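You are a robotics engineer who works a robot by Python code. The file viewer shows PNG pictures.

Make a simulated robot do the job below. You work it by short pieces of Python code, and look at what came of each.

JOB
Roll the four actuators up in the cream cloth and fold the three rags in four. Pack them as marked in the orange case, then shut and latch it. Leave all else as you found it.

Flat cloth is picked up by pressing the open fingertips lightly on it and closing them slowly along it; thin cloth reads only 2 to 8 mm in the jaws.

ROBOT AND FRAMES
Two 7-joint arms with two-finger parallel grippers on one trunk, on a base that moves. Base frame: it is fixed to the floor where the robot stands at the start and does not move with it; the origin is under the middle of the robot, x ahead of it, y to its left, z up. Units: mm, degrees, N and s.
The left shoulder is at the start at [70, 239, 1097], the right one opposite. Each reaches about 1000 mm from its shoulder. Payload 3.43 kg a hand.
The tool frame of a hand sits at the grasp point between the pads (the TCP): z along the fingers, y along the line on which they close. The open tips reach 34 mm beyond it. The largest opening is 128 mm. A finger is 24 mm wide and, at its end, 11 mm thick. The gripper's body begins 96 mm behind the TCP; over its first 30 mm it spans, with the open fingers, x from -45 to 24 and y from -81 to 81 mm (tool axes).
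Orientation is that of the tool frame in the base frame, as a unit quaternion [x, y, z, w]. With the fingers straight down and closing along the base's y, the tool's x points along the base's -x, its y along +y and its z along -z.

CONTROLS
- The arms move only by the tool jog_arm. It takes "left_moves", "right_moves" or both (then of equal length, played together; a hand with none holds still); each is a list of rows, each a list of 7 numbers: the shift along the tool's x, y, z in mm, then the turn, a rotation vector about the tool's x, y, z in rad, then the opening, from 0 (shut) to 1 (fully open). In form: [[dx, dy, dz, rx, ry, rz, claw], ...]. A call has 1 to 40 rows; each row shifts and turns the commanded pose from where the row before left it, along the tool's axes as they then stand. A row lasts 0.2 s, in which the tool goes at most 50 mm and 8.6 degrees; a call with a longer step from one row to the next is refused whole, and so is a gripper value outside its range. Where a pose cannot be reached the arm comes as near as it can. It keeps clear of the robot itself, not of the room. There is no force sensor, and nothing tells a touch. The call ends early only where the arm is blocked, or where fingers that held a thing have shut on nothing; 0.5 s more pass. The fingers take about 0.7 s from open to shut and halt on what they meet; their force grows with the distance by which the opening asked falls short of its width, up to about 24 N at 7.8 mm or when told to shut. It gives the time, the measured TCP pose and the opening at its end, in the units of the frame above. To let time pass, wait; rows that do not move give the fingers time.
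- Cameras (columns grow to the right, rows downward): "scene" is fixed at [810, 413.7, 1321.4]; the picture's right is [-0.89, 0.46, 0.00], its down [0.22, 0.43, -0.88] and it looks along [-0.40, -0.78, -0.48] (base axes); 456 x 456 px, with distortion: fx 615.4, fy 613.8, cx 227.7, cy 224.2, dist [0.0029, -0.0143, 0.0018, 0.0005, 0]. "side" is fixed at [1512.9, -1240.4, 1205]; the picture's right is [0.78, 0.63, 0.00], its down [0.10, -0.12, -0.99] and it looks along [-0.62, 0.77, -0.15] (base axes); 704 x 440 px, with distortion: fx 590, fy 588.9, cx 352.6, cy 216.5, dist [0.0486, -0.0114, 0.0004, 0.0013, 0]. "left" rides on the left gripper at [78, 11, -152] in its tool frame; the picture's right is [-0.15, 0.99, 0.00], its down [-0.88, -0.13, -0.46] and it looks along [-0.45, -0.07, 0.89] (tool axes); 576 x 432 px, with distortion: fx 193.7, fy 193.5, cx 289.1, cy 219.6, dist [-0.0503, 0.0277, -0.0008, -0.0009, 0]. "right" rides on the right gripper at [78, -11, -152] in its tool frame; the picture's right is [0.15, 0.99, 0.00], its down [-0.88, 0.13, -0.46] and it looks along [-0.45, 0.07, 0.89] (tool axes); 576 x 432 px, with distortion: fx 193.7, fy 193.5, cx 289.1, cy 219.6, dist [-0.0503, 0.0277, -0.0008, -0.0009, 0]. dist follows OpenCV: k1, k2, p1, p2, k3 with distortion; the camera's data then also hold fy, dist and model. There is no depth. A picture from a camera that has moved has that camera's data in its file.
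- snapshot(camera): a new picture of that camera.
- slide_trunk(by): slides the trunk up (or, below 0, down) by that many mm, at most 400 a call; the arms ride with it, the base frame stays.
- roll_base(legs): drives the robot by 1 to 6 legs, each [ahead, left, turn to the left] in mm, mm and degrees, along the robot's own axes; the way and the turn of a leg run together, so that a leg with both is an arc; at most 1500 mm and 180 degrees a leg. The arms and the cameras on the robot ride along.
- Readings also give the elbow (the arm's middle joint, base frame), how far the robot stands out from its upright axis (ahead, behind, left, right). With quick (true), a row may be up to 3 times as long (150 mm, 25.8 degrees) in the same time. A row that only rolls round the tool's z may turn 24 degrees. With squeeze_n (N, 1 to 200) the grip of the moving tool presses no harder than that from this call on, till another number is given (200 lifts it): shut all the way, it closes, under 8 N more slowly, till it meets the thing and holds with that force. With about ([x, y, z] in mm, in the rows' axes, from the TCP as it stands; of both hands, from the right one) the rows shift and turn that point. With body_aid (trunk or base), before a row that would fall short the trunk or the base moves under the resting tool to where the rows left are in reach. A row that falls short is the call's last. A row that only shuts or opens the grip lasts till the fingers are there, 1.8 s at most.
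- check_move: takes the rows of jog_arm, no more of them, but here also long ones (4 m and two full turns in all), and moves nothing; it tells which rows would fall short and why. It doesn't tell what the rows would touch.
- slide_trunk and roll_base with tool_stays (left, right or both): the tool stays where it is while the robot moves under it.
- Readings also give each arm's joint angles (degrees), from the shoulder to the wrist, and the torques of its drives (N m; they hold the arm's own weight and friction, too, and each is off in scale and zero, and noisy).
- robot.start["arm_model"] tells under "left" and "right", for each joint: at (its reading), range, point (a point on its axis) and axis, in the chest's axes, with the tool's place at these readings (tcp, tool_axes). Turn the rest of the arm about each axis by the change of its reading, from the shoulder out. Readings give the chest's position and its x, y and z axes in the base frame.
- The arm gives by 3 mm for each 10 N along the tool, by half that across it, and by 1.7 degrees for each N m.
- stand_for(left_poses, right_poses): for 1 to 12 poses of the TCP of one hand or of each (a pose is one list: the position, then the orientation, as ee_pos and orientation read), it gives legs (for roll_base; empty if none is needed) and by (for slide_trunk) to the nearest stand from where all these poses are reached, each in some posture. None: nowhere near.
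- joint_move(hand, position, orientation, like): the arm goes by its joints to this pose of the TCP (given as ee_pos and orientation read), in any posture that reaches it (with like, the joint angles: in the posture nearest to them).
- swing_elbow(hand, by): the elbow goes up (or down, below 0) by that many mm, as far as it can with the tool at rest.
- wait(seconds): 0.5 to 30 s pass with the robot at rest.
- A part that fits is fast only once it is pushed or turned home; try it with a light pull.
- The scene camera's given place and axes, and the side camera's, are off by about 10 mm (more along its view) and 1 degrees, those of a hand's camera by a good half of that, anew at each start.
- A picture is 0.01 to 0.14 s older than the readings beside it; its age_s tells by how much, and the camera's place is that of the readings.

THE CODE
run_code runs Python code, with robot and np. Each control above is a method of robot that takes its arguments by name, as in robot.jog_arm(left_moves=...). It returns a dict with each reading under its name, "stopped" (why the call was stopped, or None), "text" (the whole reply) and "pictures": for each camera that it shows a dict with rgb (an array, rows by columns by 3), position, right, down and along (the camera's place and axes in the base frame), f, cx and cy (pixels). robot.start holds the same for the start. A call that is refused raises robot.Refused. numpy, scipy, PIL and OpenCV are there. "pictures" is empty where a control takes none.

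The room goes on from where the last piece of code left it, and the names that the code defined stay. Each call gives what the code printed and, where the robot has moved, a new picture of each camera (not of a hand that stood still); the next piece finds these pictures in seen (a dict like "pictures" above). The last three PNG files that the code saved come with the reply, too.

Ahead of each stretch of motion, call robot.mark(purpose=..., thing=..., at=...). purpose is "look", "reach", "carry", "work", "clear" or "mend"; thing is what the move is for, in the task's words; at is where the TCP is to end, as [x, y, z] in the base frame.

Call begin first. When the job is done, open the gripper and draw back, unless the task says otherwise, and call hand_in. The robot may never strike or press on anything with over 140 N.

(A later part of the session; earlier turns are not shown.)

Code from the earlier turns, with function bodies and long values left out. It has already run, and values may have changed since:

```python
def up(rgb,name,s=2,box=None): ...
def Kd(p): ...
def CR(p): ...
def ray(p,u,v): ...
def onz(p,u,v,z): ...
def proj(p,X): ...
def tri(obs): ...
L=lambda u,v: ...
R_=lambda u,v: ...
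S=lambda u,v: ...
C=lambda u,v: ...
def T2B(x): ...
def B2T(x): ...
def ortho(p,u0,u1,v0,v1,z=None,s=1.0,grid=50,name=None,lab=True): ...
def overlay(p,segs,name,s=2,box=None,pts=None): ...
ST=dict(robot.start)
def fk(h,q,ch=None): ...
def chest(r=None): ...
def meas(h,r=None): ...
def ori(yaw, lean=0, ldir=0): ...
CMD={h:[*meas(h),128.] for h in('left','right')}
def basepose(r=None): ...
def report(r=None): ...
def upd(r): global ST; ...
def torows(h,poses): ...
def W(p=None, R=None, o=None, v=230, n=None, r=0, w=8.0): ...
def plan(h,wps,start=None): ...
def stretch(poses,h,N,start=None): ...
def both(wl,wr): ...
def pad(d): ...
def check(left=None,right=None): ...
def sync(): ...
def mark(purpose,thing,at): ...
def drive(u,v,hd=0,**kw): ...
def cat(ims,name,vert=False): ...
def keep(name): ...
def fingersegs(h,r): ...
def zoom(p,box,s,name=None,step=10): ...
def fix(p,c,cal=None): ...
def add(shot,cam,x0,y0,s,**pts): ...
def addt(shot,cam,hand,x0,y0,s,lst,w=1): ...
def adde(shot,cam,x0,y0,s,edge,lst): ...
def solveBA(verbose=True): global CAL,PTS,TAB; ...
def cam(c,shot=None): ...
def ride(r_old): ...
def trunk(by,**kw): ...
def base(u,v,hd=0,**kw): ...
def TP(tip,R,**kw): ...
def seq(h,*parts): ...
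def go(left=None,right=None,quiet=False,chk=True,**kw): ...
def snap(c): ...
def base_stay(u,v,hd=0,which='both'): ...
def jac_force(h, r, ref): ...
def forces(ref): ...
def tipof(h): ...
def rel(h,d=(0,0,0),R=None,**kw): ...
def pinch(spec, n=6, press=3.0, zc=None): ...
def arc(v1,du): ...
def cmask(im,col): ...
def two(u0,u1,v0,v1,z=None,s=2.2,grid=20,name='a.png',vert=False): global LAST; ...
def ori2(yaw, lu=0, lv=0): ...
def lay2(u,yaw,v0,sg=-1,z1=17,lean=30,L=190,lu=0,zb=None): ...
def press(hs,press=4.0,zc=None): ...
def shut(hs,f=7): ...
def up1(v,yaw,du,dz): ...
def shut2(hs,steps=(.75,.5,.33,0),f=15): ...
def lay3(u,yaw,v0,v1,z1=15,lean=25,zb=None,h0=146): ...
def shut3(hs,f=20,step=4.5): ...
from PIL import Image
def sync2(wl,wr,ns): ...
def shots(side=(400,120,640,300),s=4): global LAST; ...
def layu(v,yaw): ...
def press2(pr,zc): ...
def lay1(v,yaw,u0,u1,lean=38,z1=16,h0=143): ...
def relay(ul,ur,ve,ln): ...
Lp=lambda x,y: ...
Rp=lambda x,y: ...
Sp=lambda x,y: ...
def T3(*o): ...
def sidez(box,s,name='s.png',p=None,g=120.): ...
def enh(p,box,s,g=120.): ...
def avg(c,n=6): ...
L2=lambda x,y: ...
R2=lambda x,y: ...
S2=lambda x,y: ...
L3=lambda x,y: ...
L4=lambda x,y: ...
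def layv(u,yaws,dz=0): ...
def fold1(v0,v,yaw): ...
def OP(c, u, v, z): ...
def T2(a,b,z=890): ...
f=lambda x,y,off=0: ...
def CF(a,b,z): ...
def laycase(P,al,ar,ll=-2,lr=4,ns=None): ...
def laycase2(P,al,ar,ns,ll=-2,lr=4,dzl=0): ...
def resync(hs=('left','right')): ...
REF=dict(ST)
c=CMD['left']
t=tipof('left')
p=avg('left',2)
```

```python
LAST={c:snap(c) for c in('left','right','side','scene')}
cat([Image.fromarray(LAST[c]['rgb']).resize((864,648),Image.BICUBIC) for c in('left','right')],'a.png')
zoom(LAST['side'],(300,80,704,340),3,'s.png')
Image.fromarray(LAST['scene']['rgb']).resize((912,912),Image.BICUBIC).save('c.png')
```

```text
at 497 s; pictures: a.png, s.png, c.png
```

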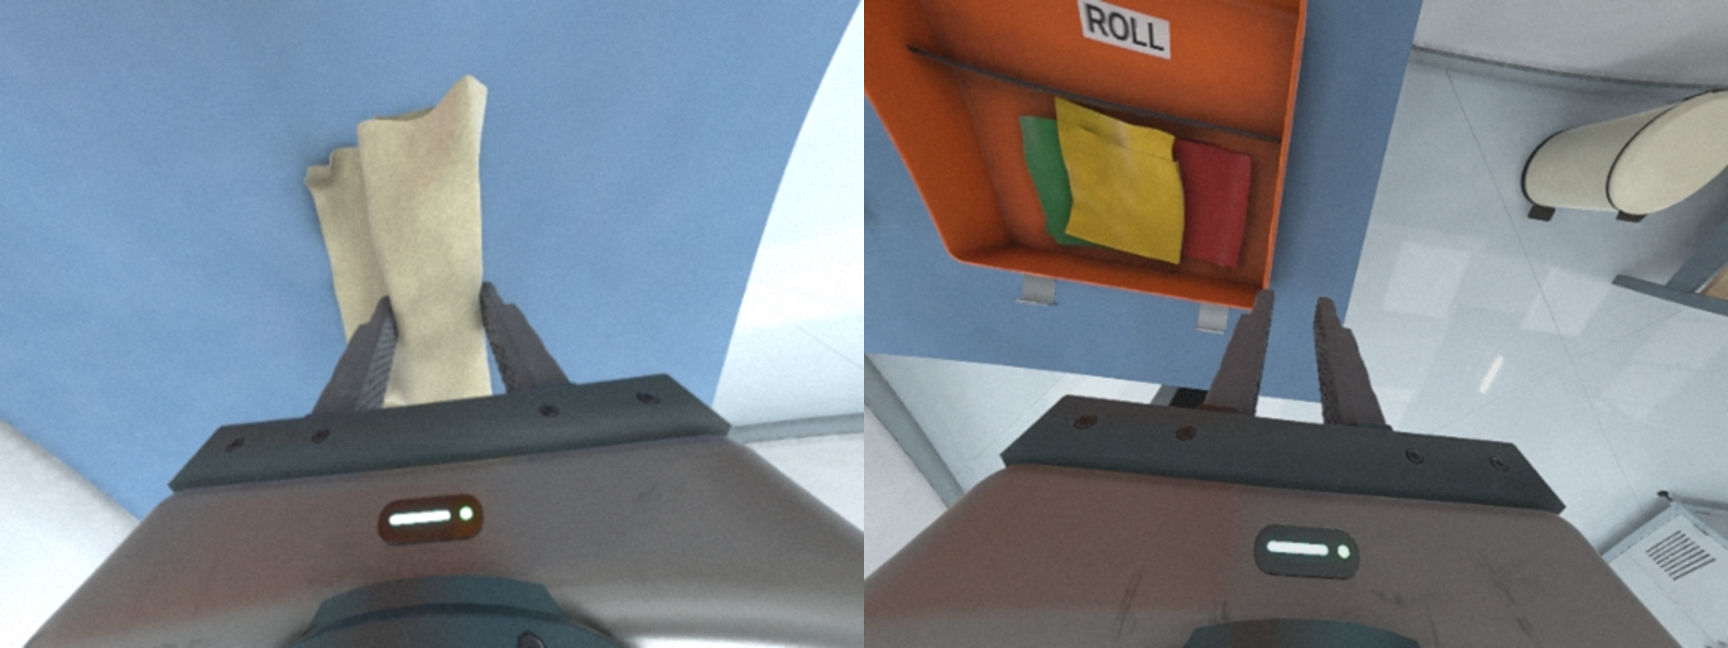

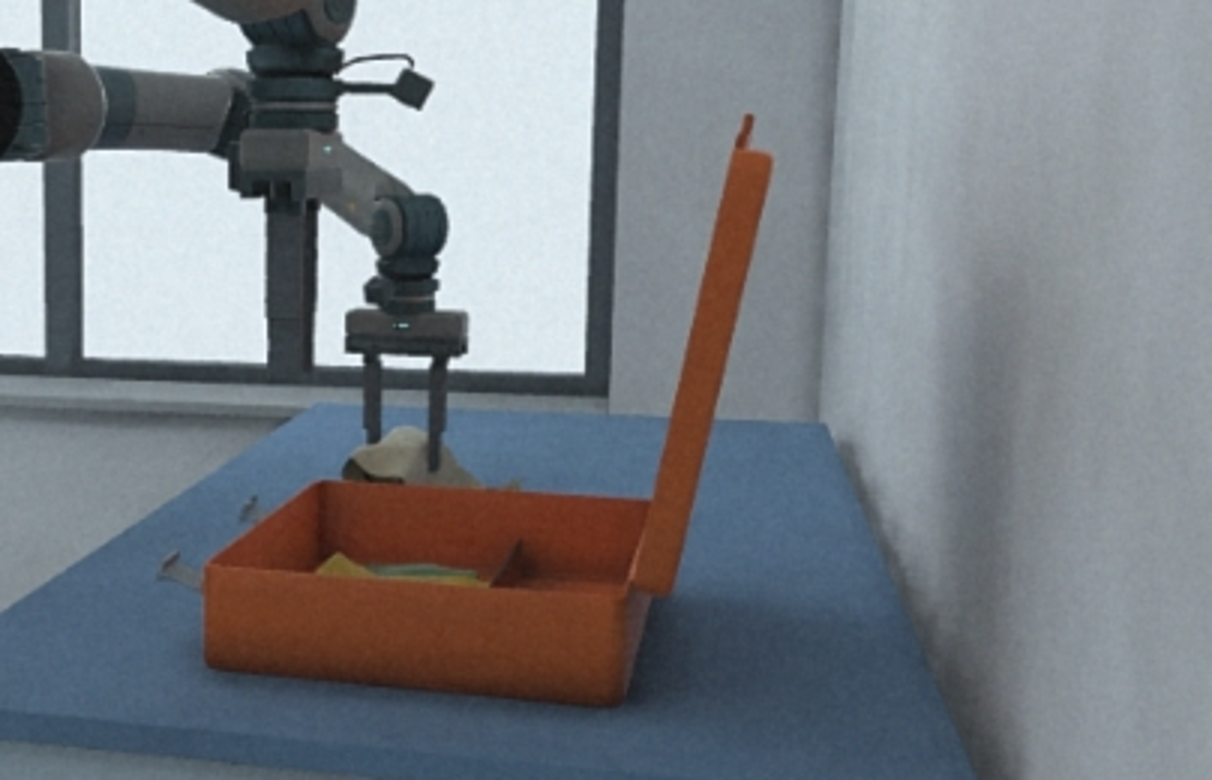

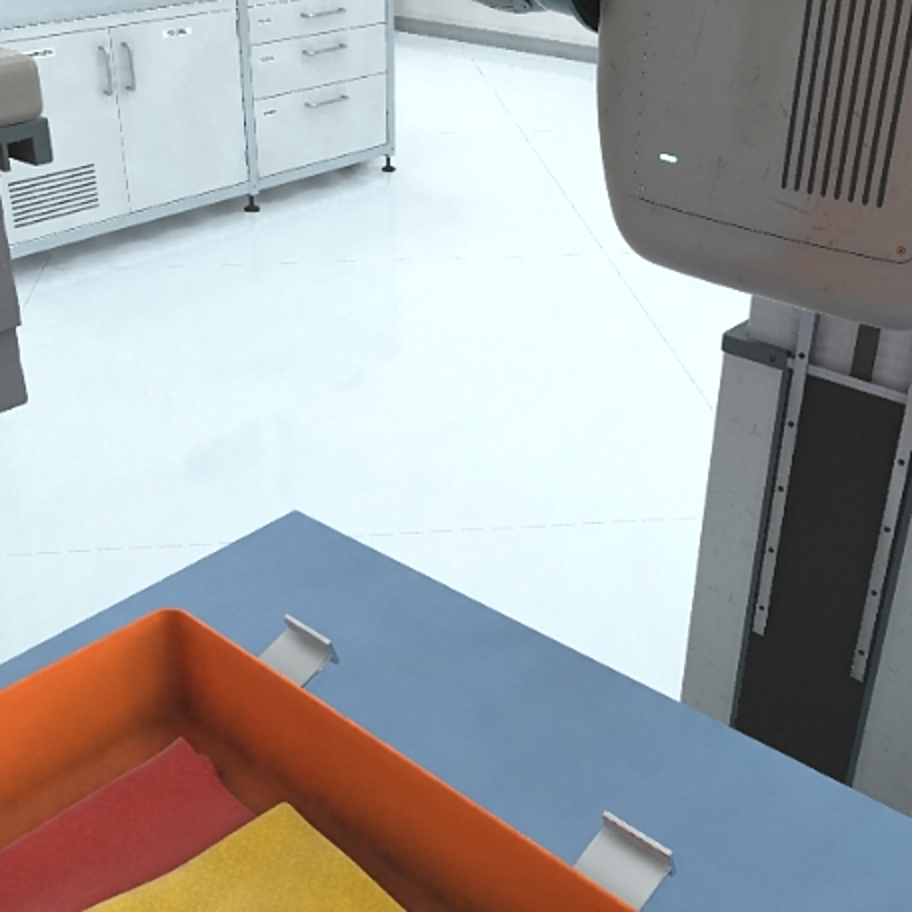

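```python
resync(['left'])
print(CMD['left'][0],CMD['left'][2])
R1=ori2(-93,-2,0); R2=ori2(-92,-6,0)
wl=plan('left',[TP((628,185,950),R1,v=130,r=50),TP((690,50,992),R1,v=170,r=70),TP((745,-200,992),R2,v=170,r=40),TP((752,-270,968),R2,v=130)])
check(left=wl)
wl2=plan('left',[TP((752,-270,890),R2,v=80,r=15),TP((800,-270,862),R2,v=70,r=10),TP((822,-270,846),R2,v=60,r=8),TP((822,-270,810),R2,v=50)],start=wl[-1])
check(left=wl+wl2)
```

```text
[609.6 209.7 883.1] 40.0
20 rows: every row is in reach
36 rows: every row is in reach
at 499 s; pictures: scene, side
```

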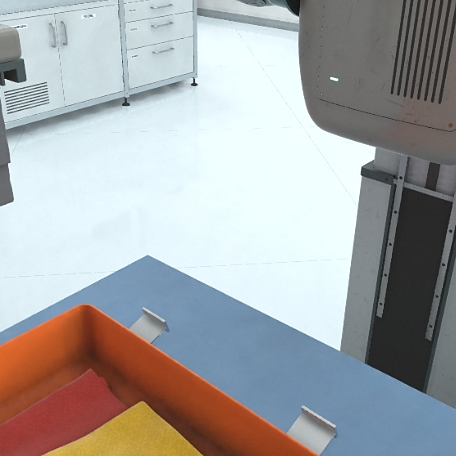

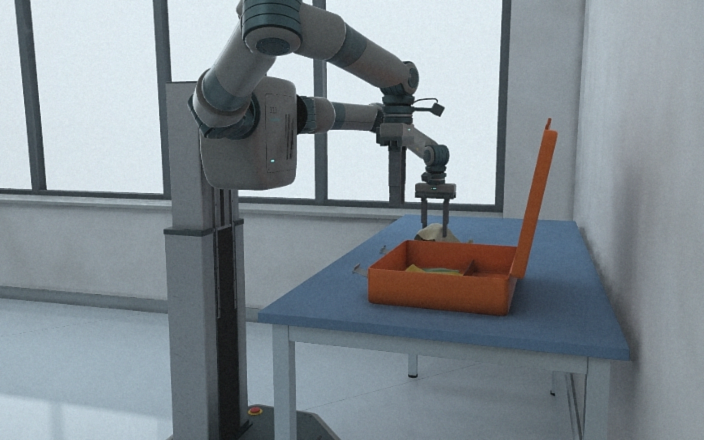

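```python
mark('carry','roll of actuators',(822,-270,844))
go(left=wl)
LAST={c:snap(c) for c in('left','right','side','scene')}
cat([Image.fromarray(LAST[c]['rgb']).resize((864,648),Image.BICUBIC) for c in('left','right')],'a.png')
zoom(LAST['side'],(340,80,620,330),4,'s.png')
```

```text
t 504.2 stopped None base [ 133.4 -239.9   -1.2] chest z 1249.8
left tcp [ 750.5 -268.6 1003.3] tip [ 754.2 -268.6  969.5] err [2.  1.4 1.5] rerr 0.4 open 55.9 q [98.9, 11.9, -103.9, 92.6, -88.3, 76.6, -10.8] elb [ 629.    51.2 1308. ]
   tau [21.27, -0.47, 16.64, -4.78, -0.16, -0.42, -0.51]
right tcp [ 638.5 -477.5 1074.6] tip [ 638.4 -477.4 1040.6] err [-0.8 -2.8 -0.6] rerr 0.1 open 29.3 q [119.2, 45.6, -117.7, 121.0, -75.5, 74.7, 67.6] elb [ 478.7 -767.9 1393. ]
   tau [21.16, -5.87, 9.71, 1.83, -0.17, -0.04, -0.05]
at 504 s; pictures: scene, left, side, a.png, s.png
```

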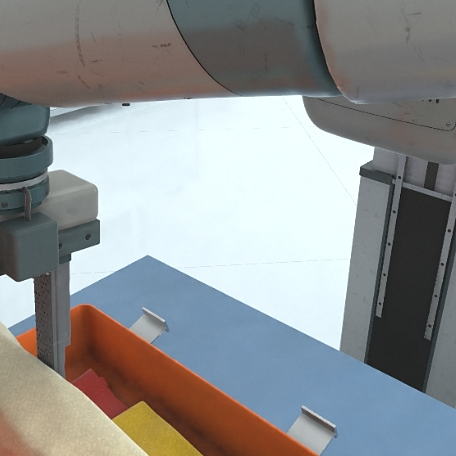

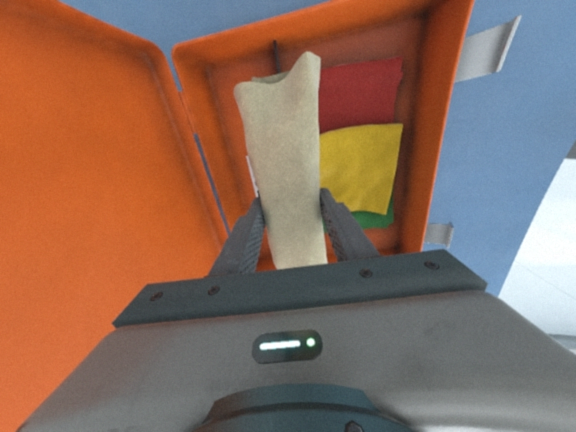

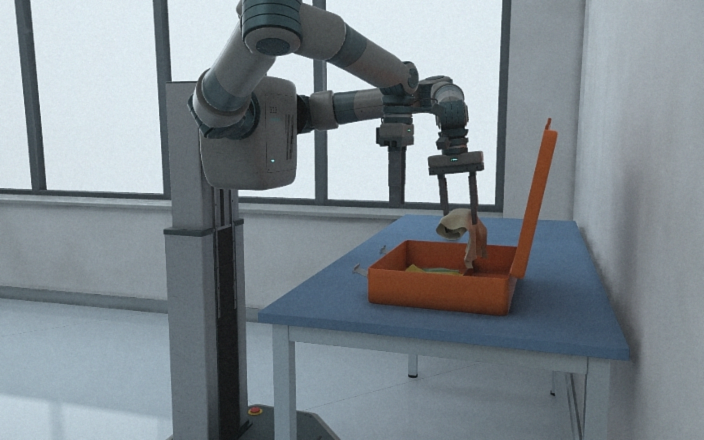

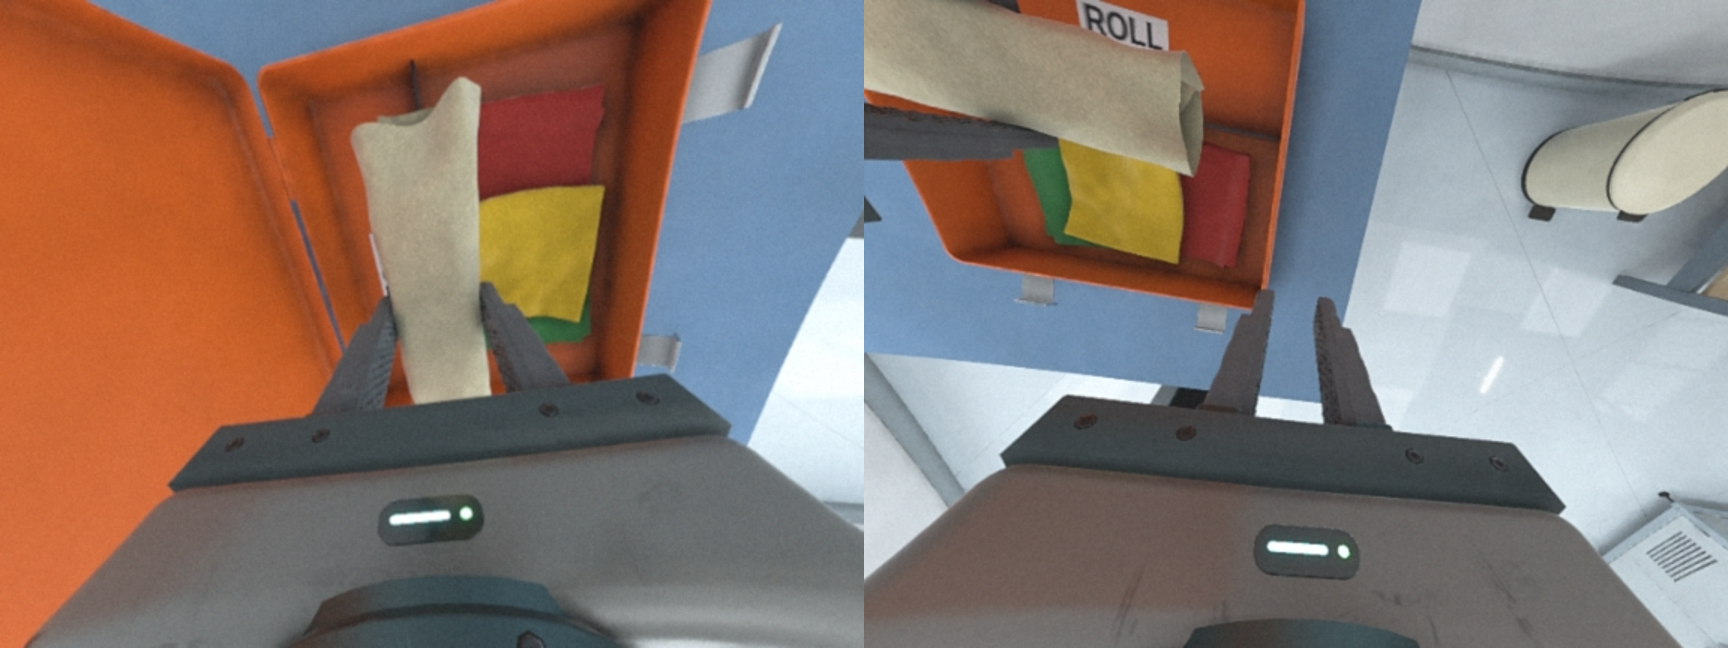

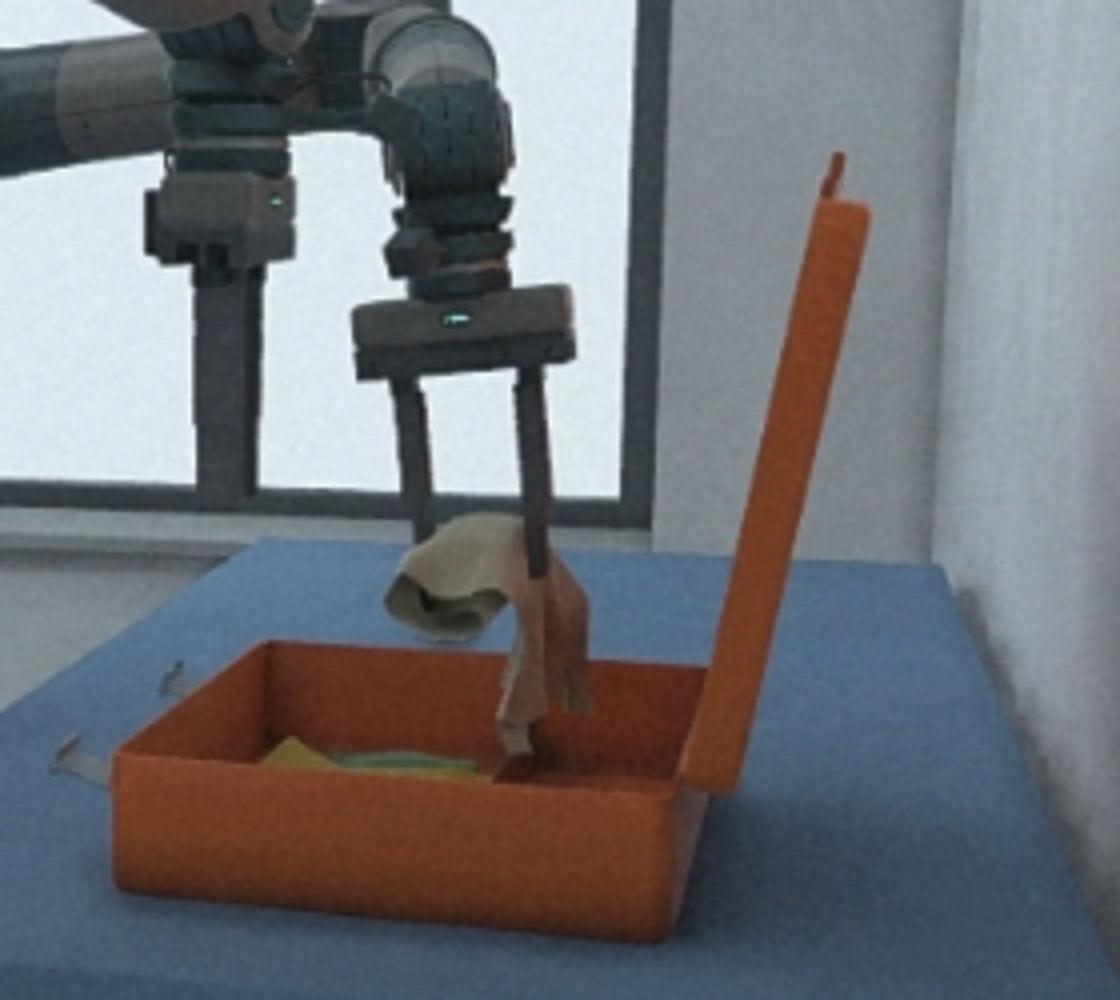

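```python
def onv(p,px,v):
    o,d=ray(p,px); o=B2T(o); d=B2T(d)
    t=(v-o[1])/d[1]; return o+t*d
S=LAST['side']
try:
    for nm,zp,v in [('tail near',(520,755),-388),('tail near2',(500,720),-388),('tail far',(588,712),-125),('tail far2',(560,712),-200),('finger far tip',(538,577),-280),('roll end near',(386,597),-388),('roll end bottom',(440,640),-388),('divider top left end',(533,725),-76)]:
        print(nm,onv(S,(340+zp[0]/4,80+zp[1]/4),v).round(0))
except Exception as e: print(e)
```

```text
ray() missing 1 required positional argument: 'v'
at 504 s; pictures: none, as the robot has not moved
```

```python
def onv(p,px,v):
    o,d=ray(p,*px); o=B2T(o); d=B2T(d)
    t=(v-o[1])/d[1]; return o+t*d
S=LAST['side']
for nm,zp,v in [('tail near',(520,755),-388),('tail near2',(500,720),-388),('tail far',(588,712),-125),('tail far2',(560,712),-200),('finger far tip',(538,577),-280),('roll end near',(386,597),-388),('roll end bottom',(440,640),-388),('divider top left end',(533,725),-76),('back right corner',(672,793),-445)]:
    print(nm,onv(S,(340+zp[0]/4,80+zp[1]/4),v).round(0))
enh(LAST['left'],(200,20,400,280),4,1.0).save('b.png') if hasattr(enh(LAST['left'],(200,20,400,280),4,1.0),'save') else None
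```

```text
tail near [ 791. -388.  886.]
tail near2 [ 779. -388.  906.]
tail far [ 810. -125.  857.]
tail far2 [ 798. -200.  872.]
finger far tip [ 788. -280.  973.]
roll end near [ 713. -388.  974.]
roll end bottom [ 744. -388.  951.]
divider top left end [769. -76. 834.]
back right corner [ 878. -445.  885.]
at 504 s; pictures: b.png
```

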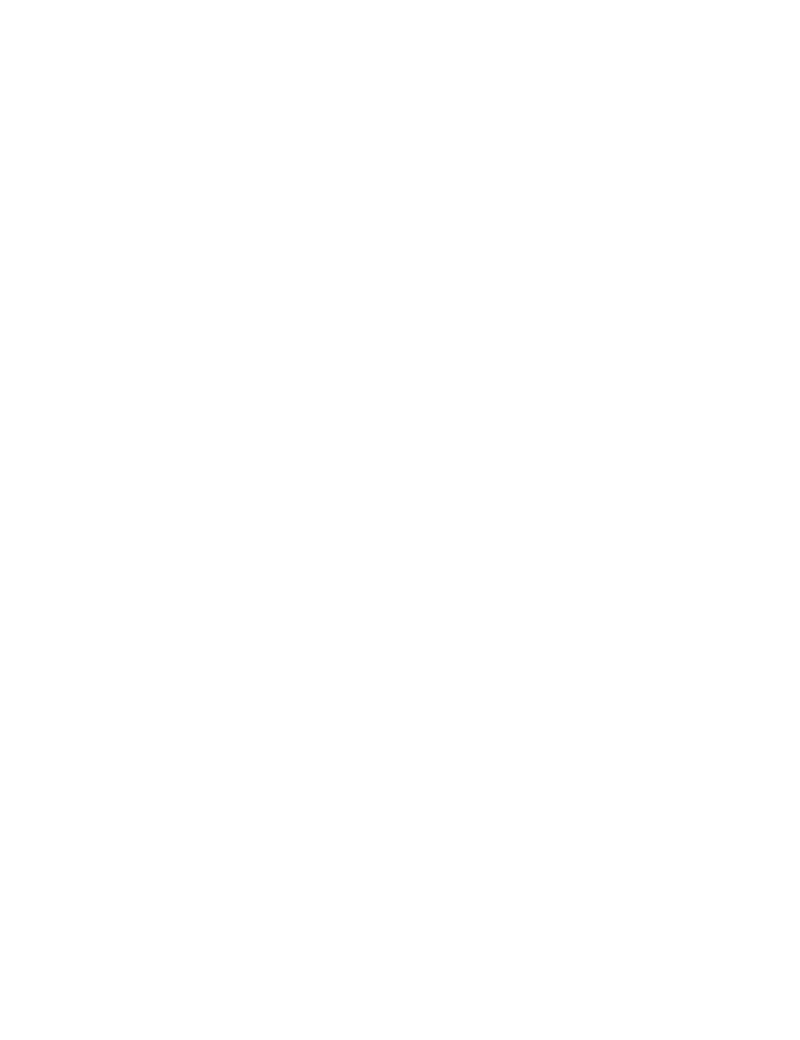

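```python
R2=ori2(-92,-6,0); R3=ori2(-92,-4,0)
REF=dict(ST)
wl=plan('left',[TP((742,-271,925),R2,v=80,r=10),TP((752,-271,903),R2,v=60,r=10),TP((790,-271,877),R2,v=60,r=12),TP((817,-271,861),R3,v=55,r=8),TP((822,-271,845),R3,v=45,r=6),TP((822,-271,815),R3,v=40)])
mark('carry','roll of actuators',(822,-271,847))
go(left=wl)
try: forces(REF)
except Exception as e: print(e)
LAST={c:snap(c) for c in('left','right','side','scene')}
cat([Image.fromarray(LAST[c]['rgb']).resize((864,648),Image.BICUBIC) for c in('left','right')],'a.png')
zoom(LAST['side'],(340,80,620,330),4,'s.png')
```

```text
t 508.7 stopped None base [ 133.4 -239.9   -1.2] chest z 1249.3
left tcp [ 822.1 -269.6  850.5] tip [ 824.7 -269.6  816.6] err [2.5 1.4 1.6] rerr 0.5 open 55.9 q [84.8, 5.5, -108.4, 68.5, -92.4, 68.5, -25.9] elb [ 633.2    4.  1201. ]
   tau [22.77, -2.02, 14.73, -3.75, -0.14, -0.45, -0.43]
right tcp [ 638.7 -477.6 1074.6] tip [ 638.6 -477.5 1040.6] err [-0.6 -2.9 -0.6] rerr 0.1 open 29.3 q [119.3, 45.6, -117.7, 121.1, -75.4, 74.7, 67.6] elb [ 478.7 -767.9 1393. ]
   tau [21.25, -5.79, 9.59, 1.71, -0.15, -0.05, -0.06]
F {'left': [0.5, 0.3, -0.2], 'right': [-0.0, -0.0, -0.0]}
at 509 s; pictures: scene, left, side, a.png, s.png
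```

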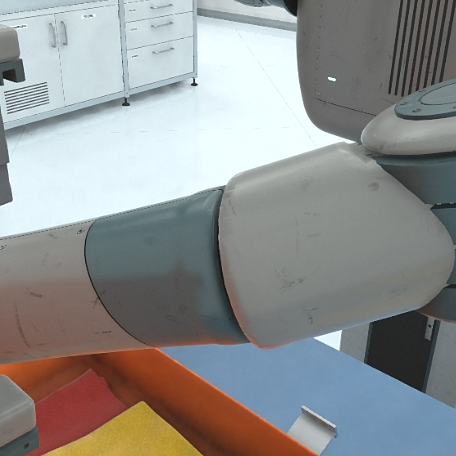

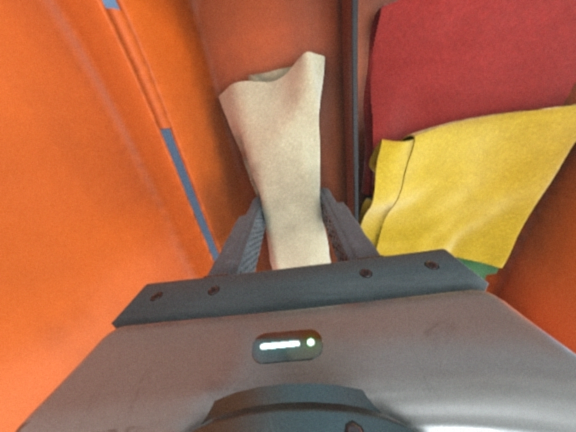

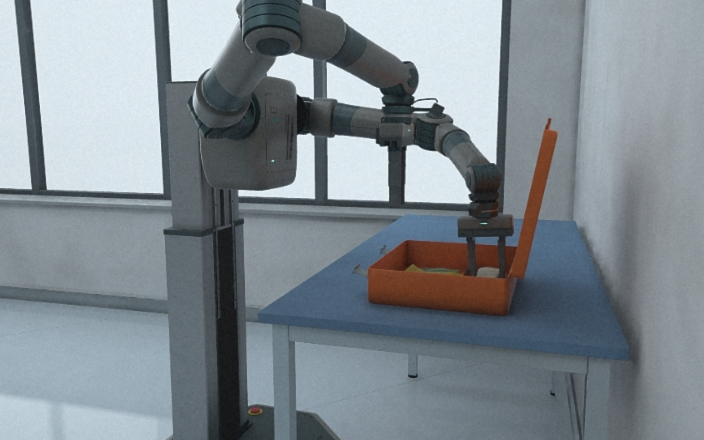

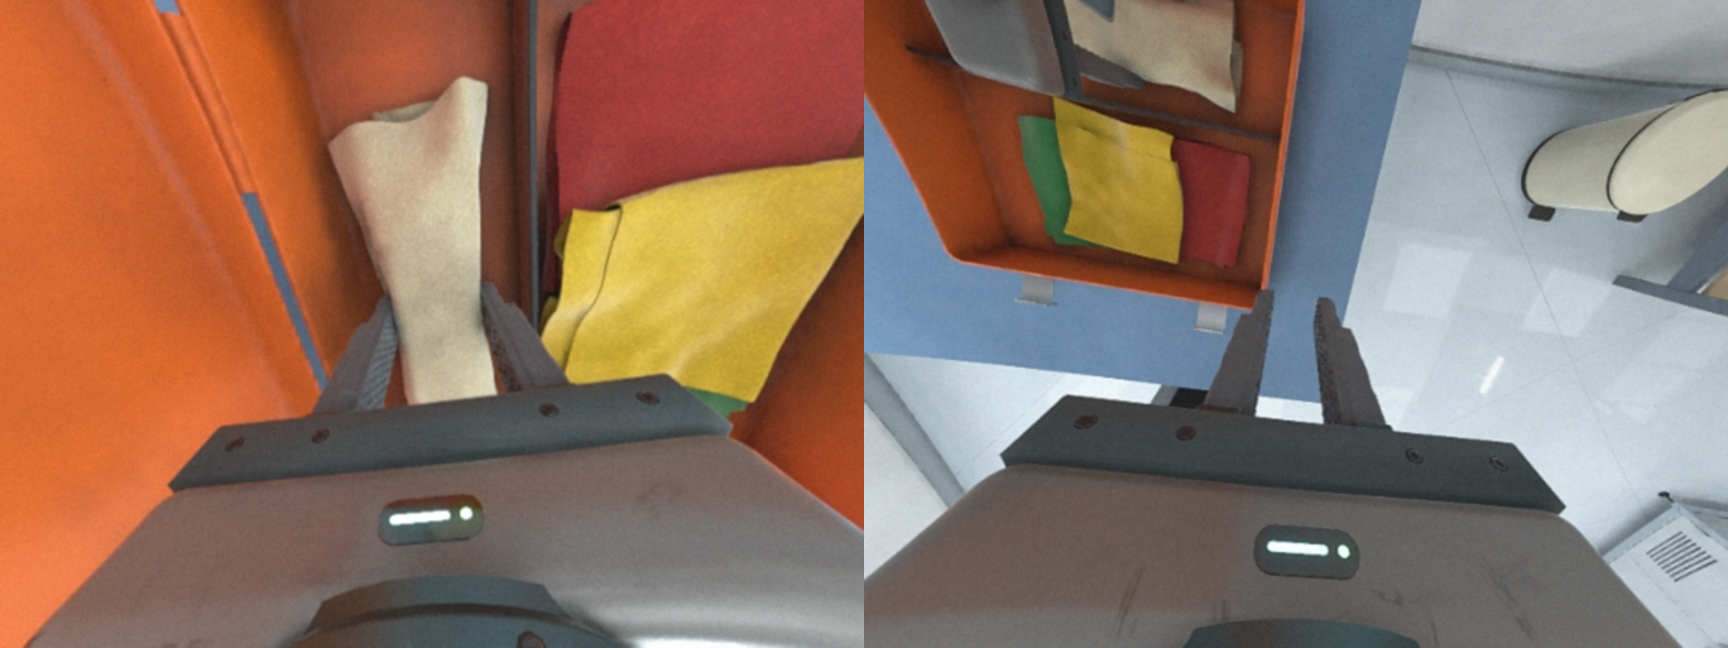

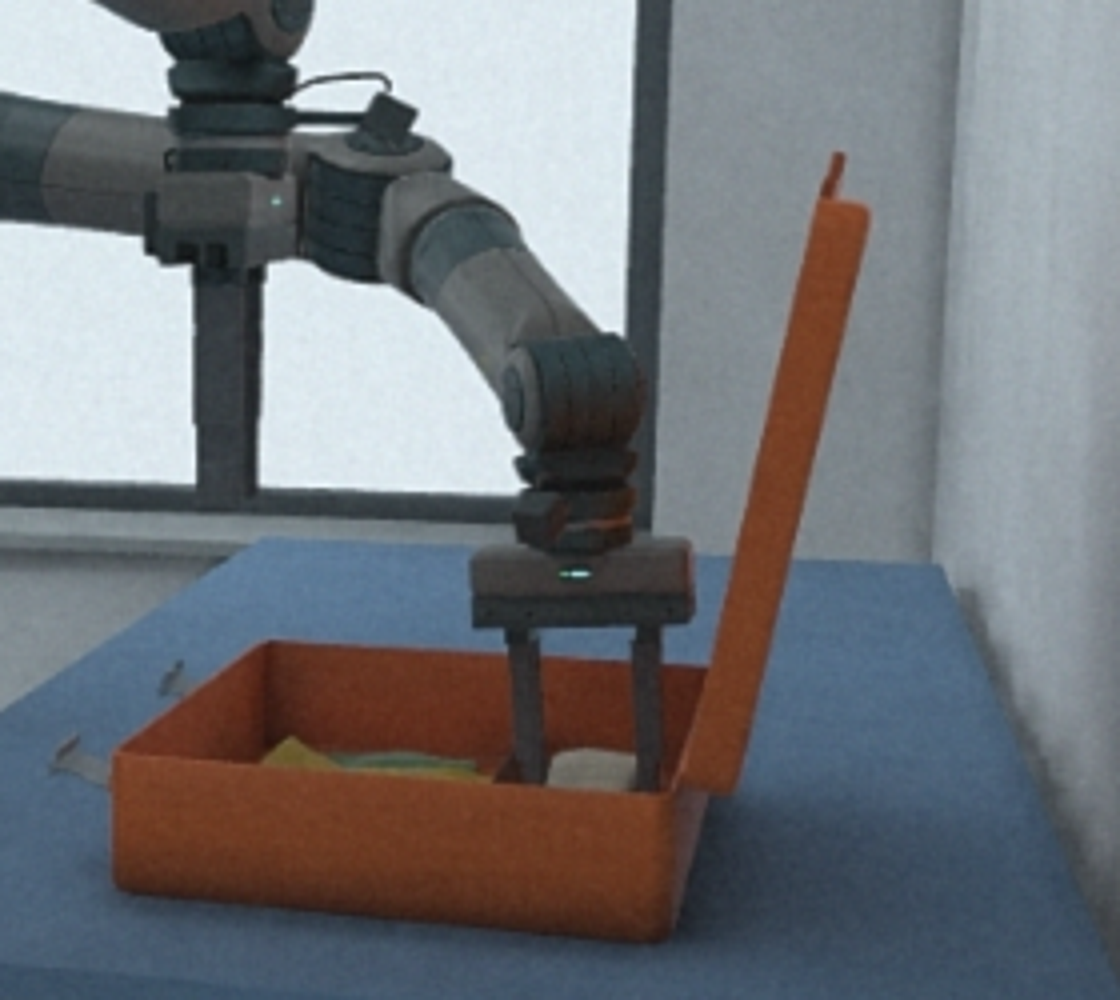

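```python
wl=plan('left',[TP((821,-271,809.5),R3,n=2)])
go(left=wl)
forces(REF)
```

```text
t 511.8 stopped None base [ 133.4 -239.9   -1.2] chest z 1249.5
left tcp [ 820.9 -269.9  848.2] tip [ 823.5 -269.9  814.3] err [2.3 1.1 4.8] rerr 0.4 open 56.2 q [84.6, 5.4, -108.5, 68.3, -92.4, 68.5, -26.0] elb [ 633.2    4.  1199. ]
   tau [20.41, -1.08, 12.23, -4.16, 0.01, -0.34, -0.51]
right tcp [ 638.1 -477.7 1074.9] tip [ 638.  -477.5 1040.9] err [-1.2 -3.  -0.3] rerr 0.1 open 29.3 q [119.2, 45.6, -117.7, 121.1, -75.4, 74.7, 67.6] elb [ 479. -767. 1393.]
   tau [20.88, -6.1, 9.55, 1.46, -0.23, -0.11, -0.09]
F {'left': [0.3, -0.3, 4.8], 'right': [-0.5, -0.1, 0.7]}
at 512 s; pictures: scene, side
```

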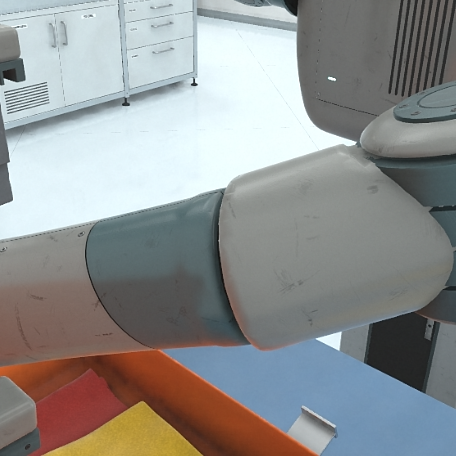

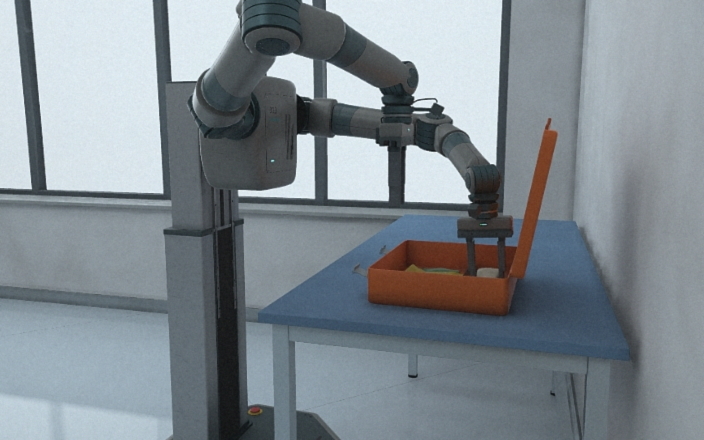

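```python
mark('clear','roll of actuators',(815,-271,1000))
go(left=plan('left',[TP((821,-271,811.5),R3,o=58,n=1),TP((821,-271,812),R3,o=65,n=1),TP((821,-271,812),R3,o=72,n=1)]))
wl=plan('left',[TP((818,-271,868),R3,v=70,r=20),TP((812,-268,970),R3,v=150)])
go(left=wl)
LAST={c:snap(c) for c in('left','right','side','scene')}
cat([Image.fromarray(LAST[c]['rgb']).resize((864,648),Image.BICUBIC) for c in('left','right')],'a.png')
zoom(LAST['side'],(340,80,620,330),4,'s.png')
```

```text
t 512.7 stopped None base [ 133.4 -239.9   -1.2] chest z 1249.3
left tcp [ 820.5 -269.5  847.2] tip [ 822.9 -269.5  813.3] err [1.9 1.5 1.3] rerr 0.1 open 71.8 q [84.4, 5.4, -108.4, 68.1, -92.2, 68.6, -26.2] elb [ 633.2    4.  1198. ]
   tau [21.78, -2.13, 13.35, -4.26, 0.12, -0.35, -0.5]
right tcp [ 638.2 -477.5 1074.8] tip [ 638.1 -477.4 1040.8] err [-1.1 -2.8 -0.4] rerr 0.1 open 29.3 q [119.2, 45.6, -117.7, 121.1, -75.4, 74.7, 67.6] elb [ 479. -767. 1393.]
   tau [21.66, -5.21, 9.62, 1.89, -0.24, -0.06, -0.06]
t 515.0 stopped None base [ 133.4 -239.9   -1.2] chest z 1248.6
left tcp [ 811.  -266.1 1005.8] tip [ 813.4 -266.   971.9] err [1.4 1.9 1.9] rerr 0.1 open 71.8 q [97.5, 9.0, -103.3, 77.2, -83.9, 78.3, -23.8] elb [ 632.2   30.4 1298. ]
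   tau [21.63, -0.53, 14.81, -4.41, -0.02, -0.3, -0.5]
right tcp [ 638.6 -477.7 1074.6] tip [ 638.5 -477.5 1040.6] err [-0.8 -2.9 -0.6] rerr 0.1 open 29.3 q [119.3, 45.6, -117.7, 121.0, -75.3, 74.8, 67.5] elb [ 478.7 -767.9 1393. ]
   tau [21.21, -6.01, 9.61, 1.7, -0.2, -0.01, -0.03]
at 515 s; pictures: scene, left, side, a.png, s.png
```

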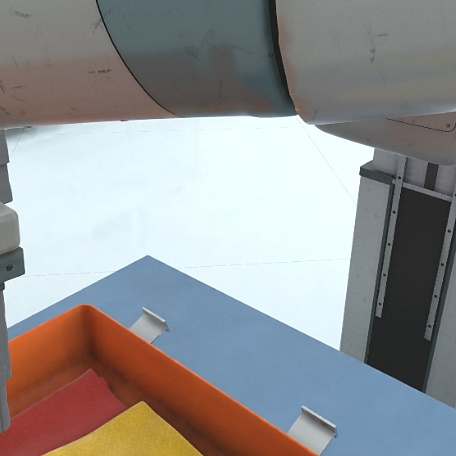

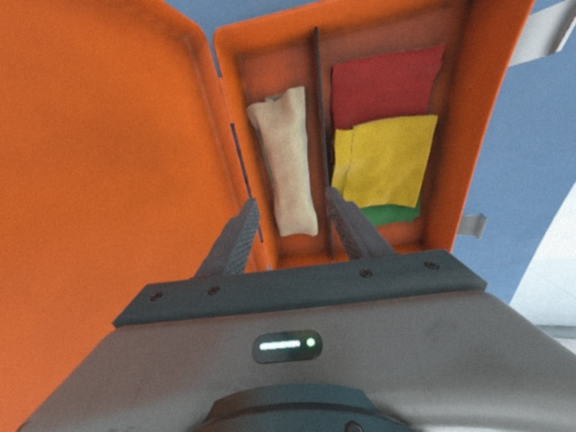

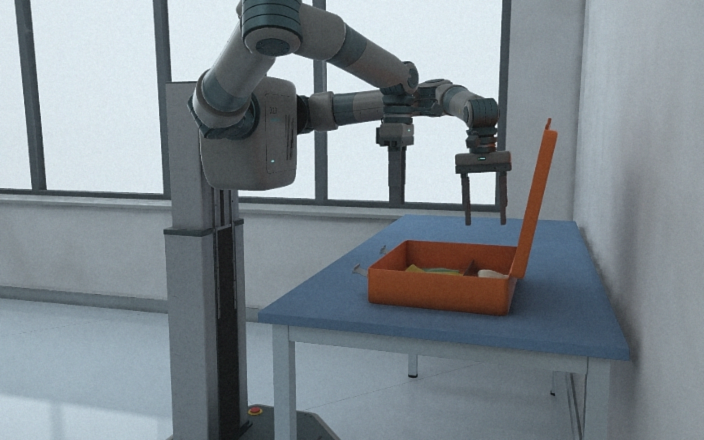

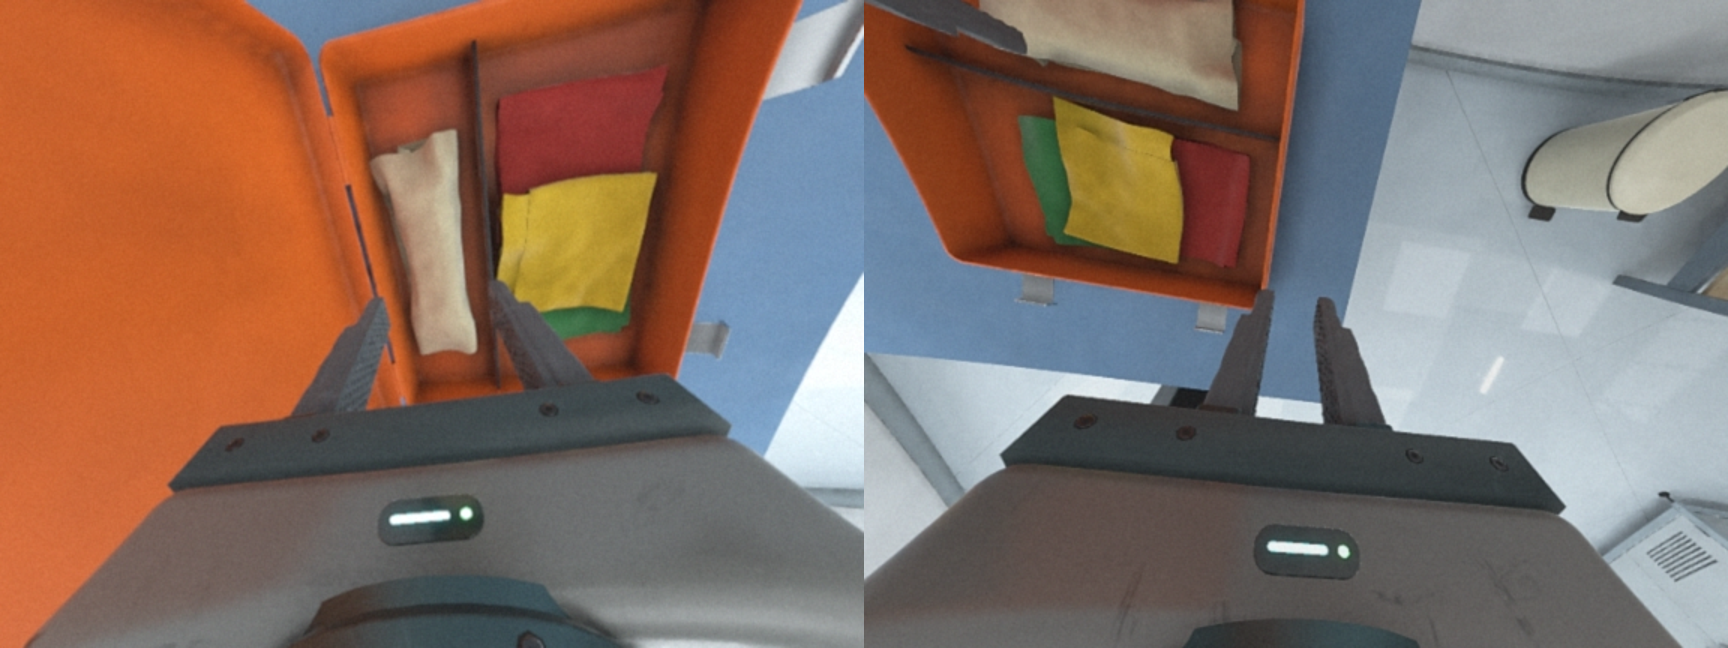

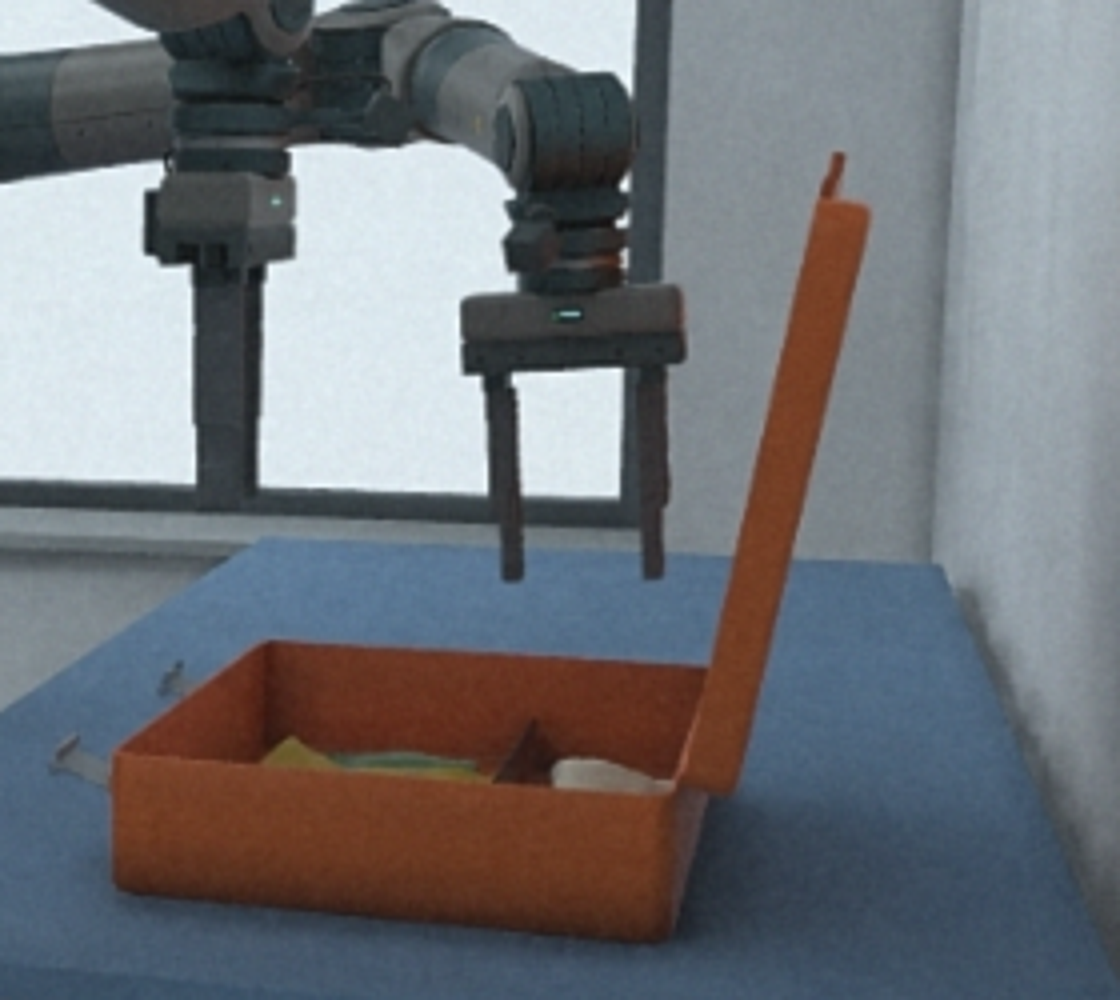

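```python
PL=avg('left',6); PS=avg('side',6); PR=avg('right',4)
ortho(PL,500,920,-480,-40,z=825,s=2.4,grid=20,name='a.png')
zoom(PS,(515,105,575,165),16,'s.png')
zoom(PS,(345,235,405,295),16,'b.png')
```

```text
at 515 s; pictures: a.png, s.png, b.png
```

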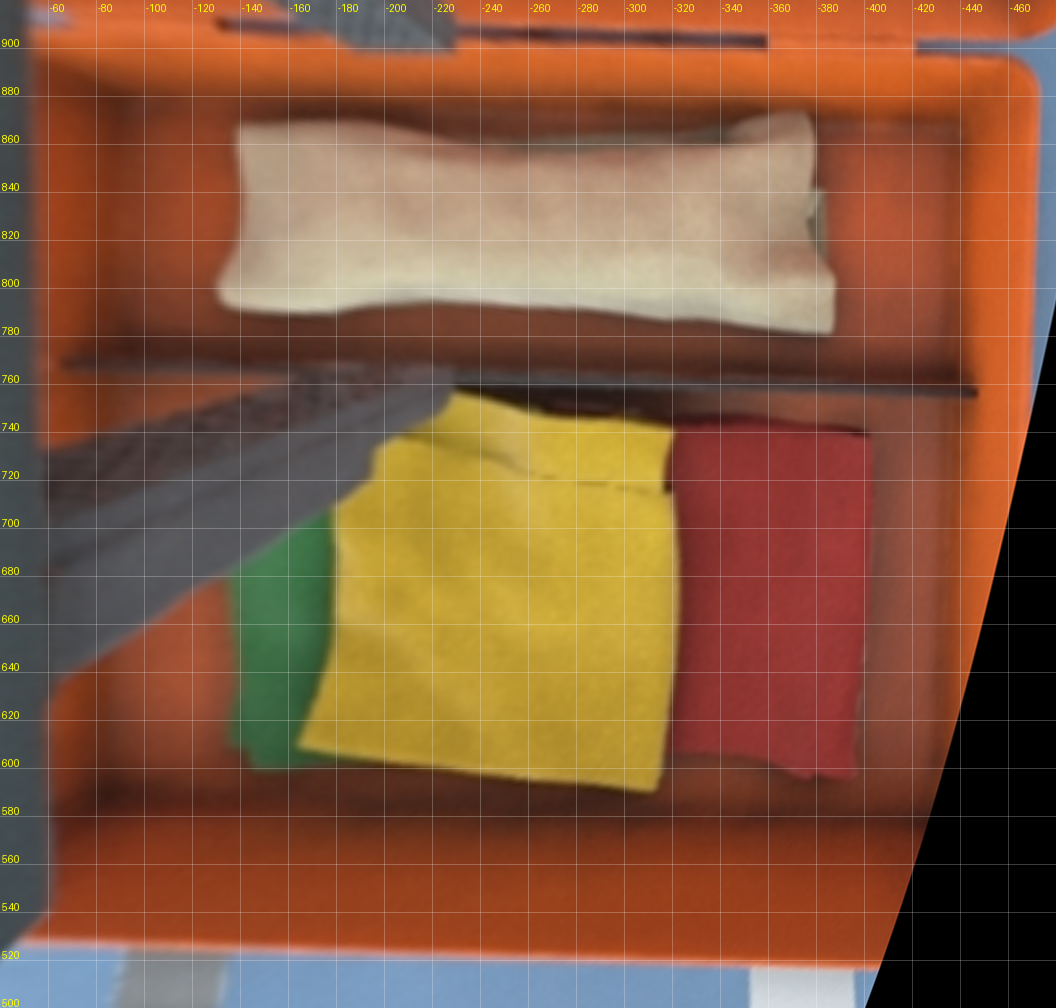

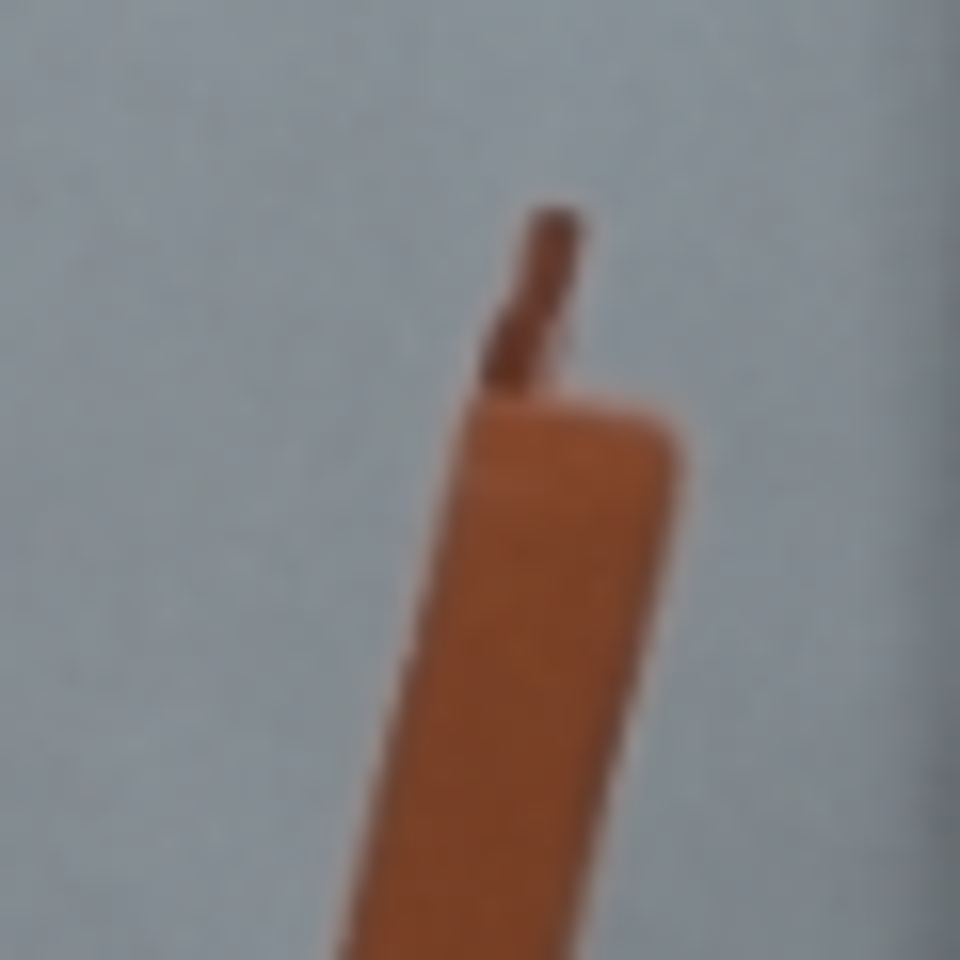

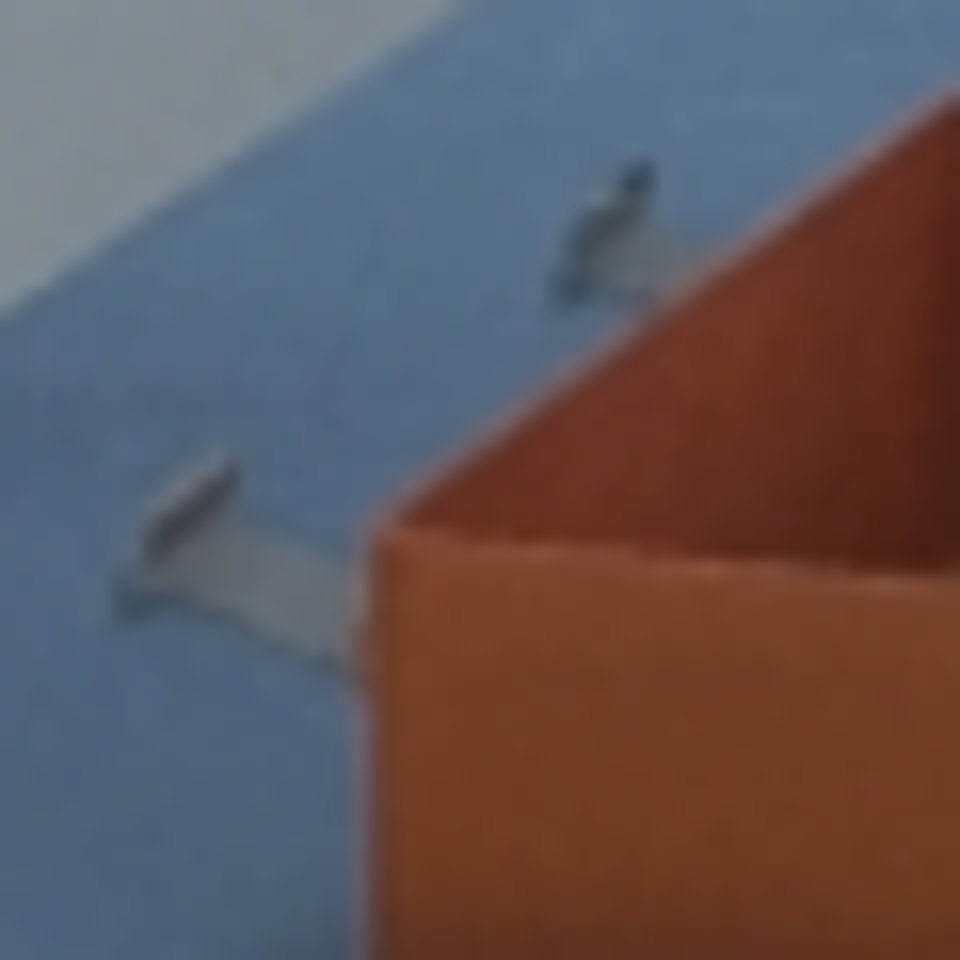

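```python
p,R=meas('left')
M=R.as_matrix()
for s in(-1,1):
    X=p+34*M[:,2]+s*(35.9+5.5)*M[:,1]
    print(X.round(1),proj(PS,T2B(X[None])).round(1))
zoom(PS,(455,195,545,295),11,'s.png')
for nm,zp,v in [('tab top',(557,208),-262),('tab front face top',(533,208),-262),('tab back top',(583,212),-262),('lid rim top',(475,398),-445),('lid back top',(690,425),-445),('rim low',(340,955),-445),('keeper top',(503,310),-375)]:
    print(nm,onv(PS,(515+zp[0]/16-.5,105+zp[1]/16-.5),v).round(1))
```

```text
[ 854.7 -267.5  974.8] [[502.8 224. ]]
[ 772.1 -264.6  969. ] [[468.3 224.5]]
tab top [ 948.6 -262.  1229.6]
tab front face top [ 945.3 -262.  1229.6]
tab back top [ 952.1 -262.  1229. ]
lid rim top [ 936.6 -445.  1203. ]
lid back top [ 962.5 -445.  1199.5]
rim low [ 923.6 -445.  1131.7]
keeper top [ 940.4 -375.  1214.4]
at 515 s; pictures: s.png
```

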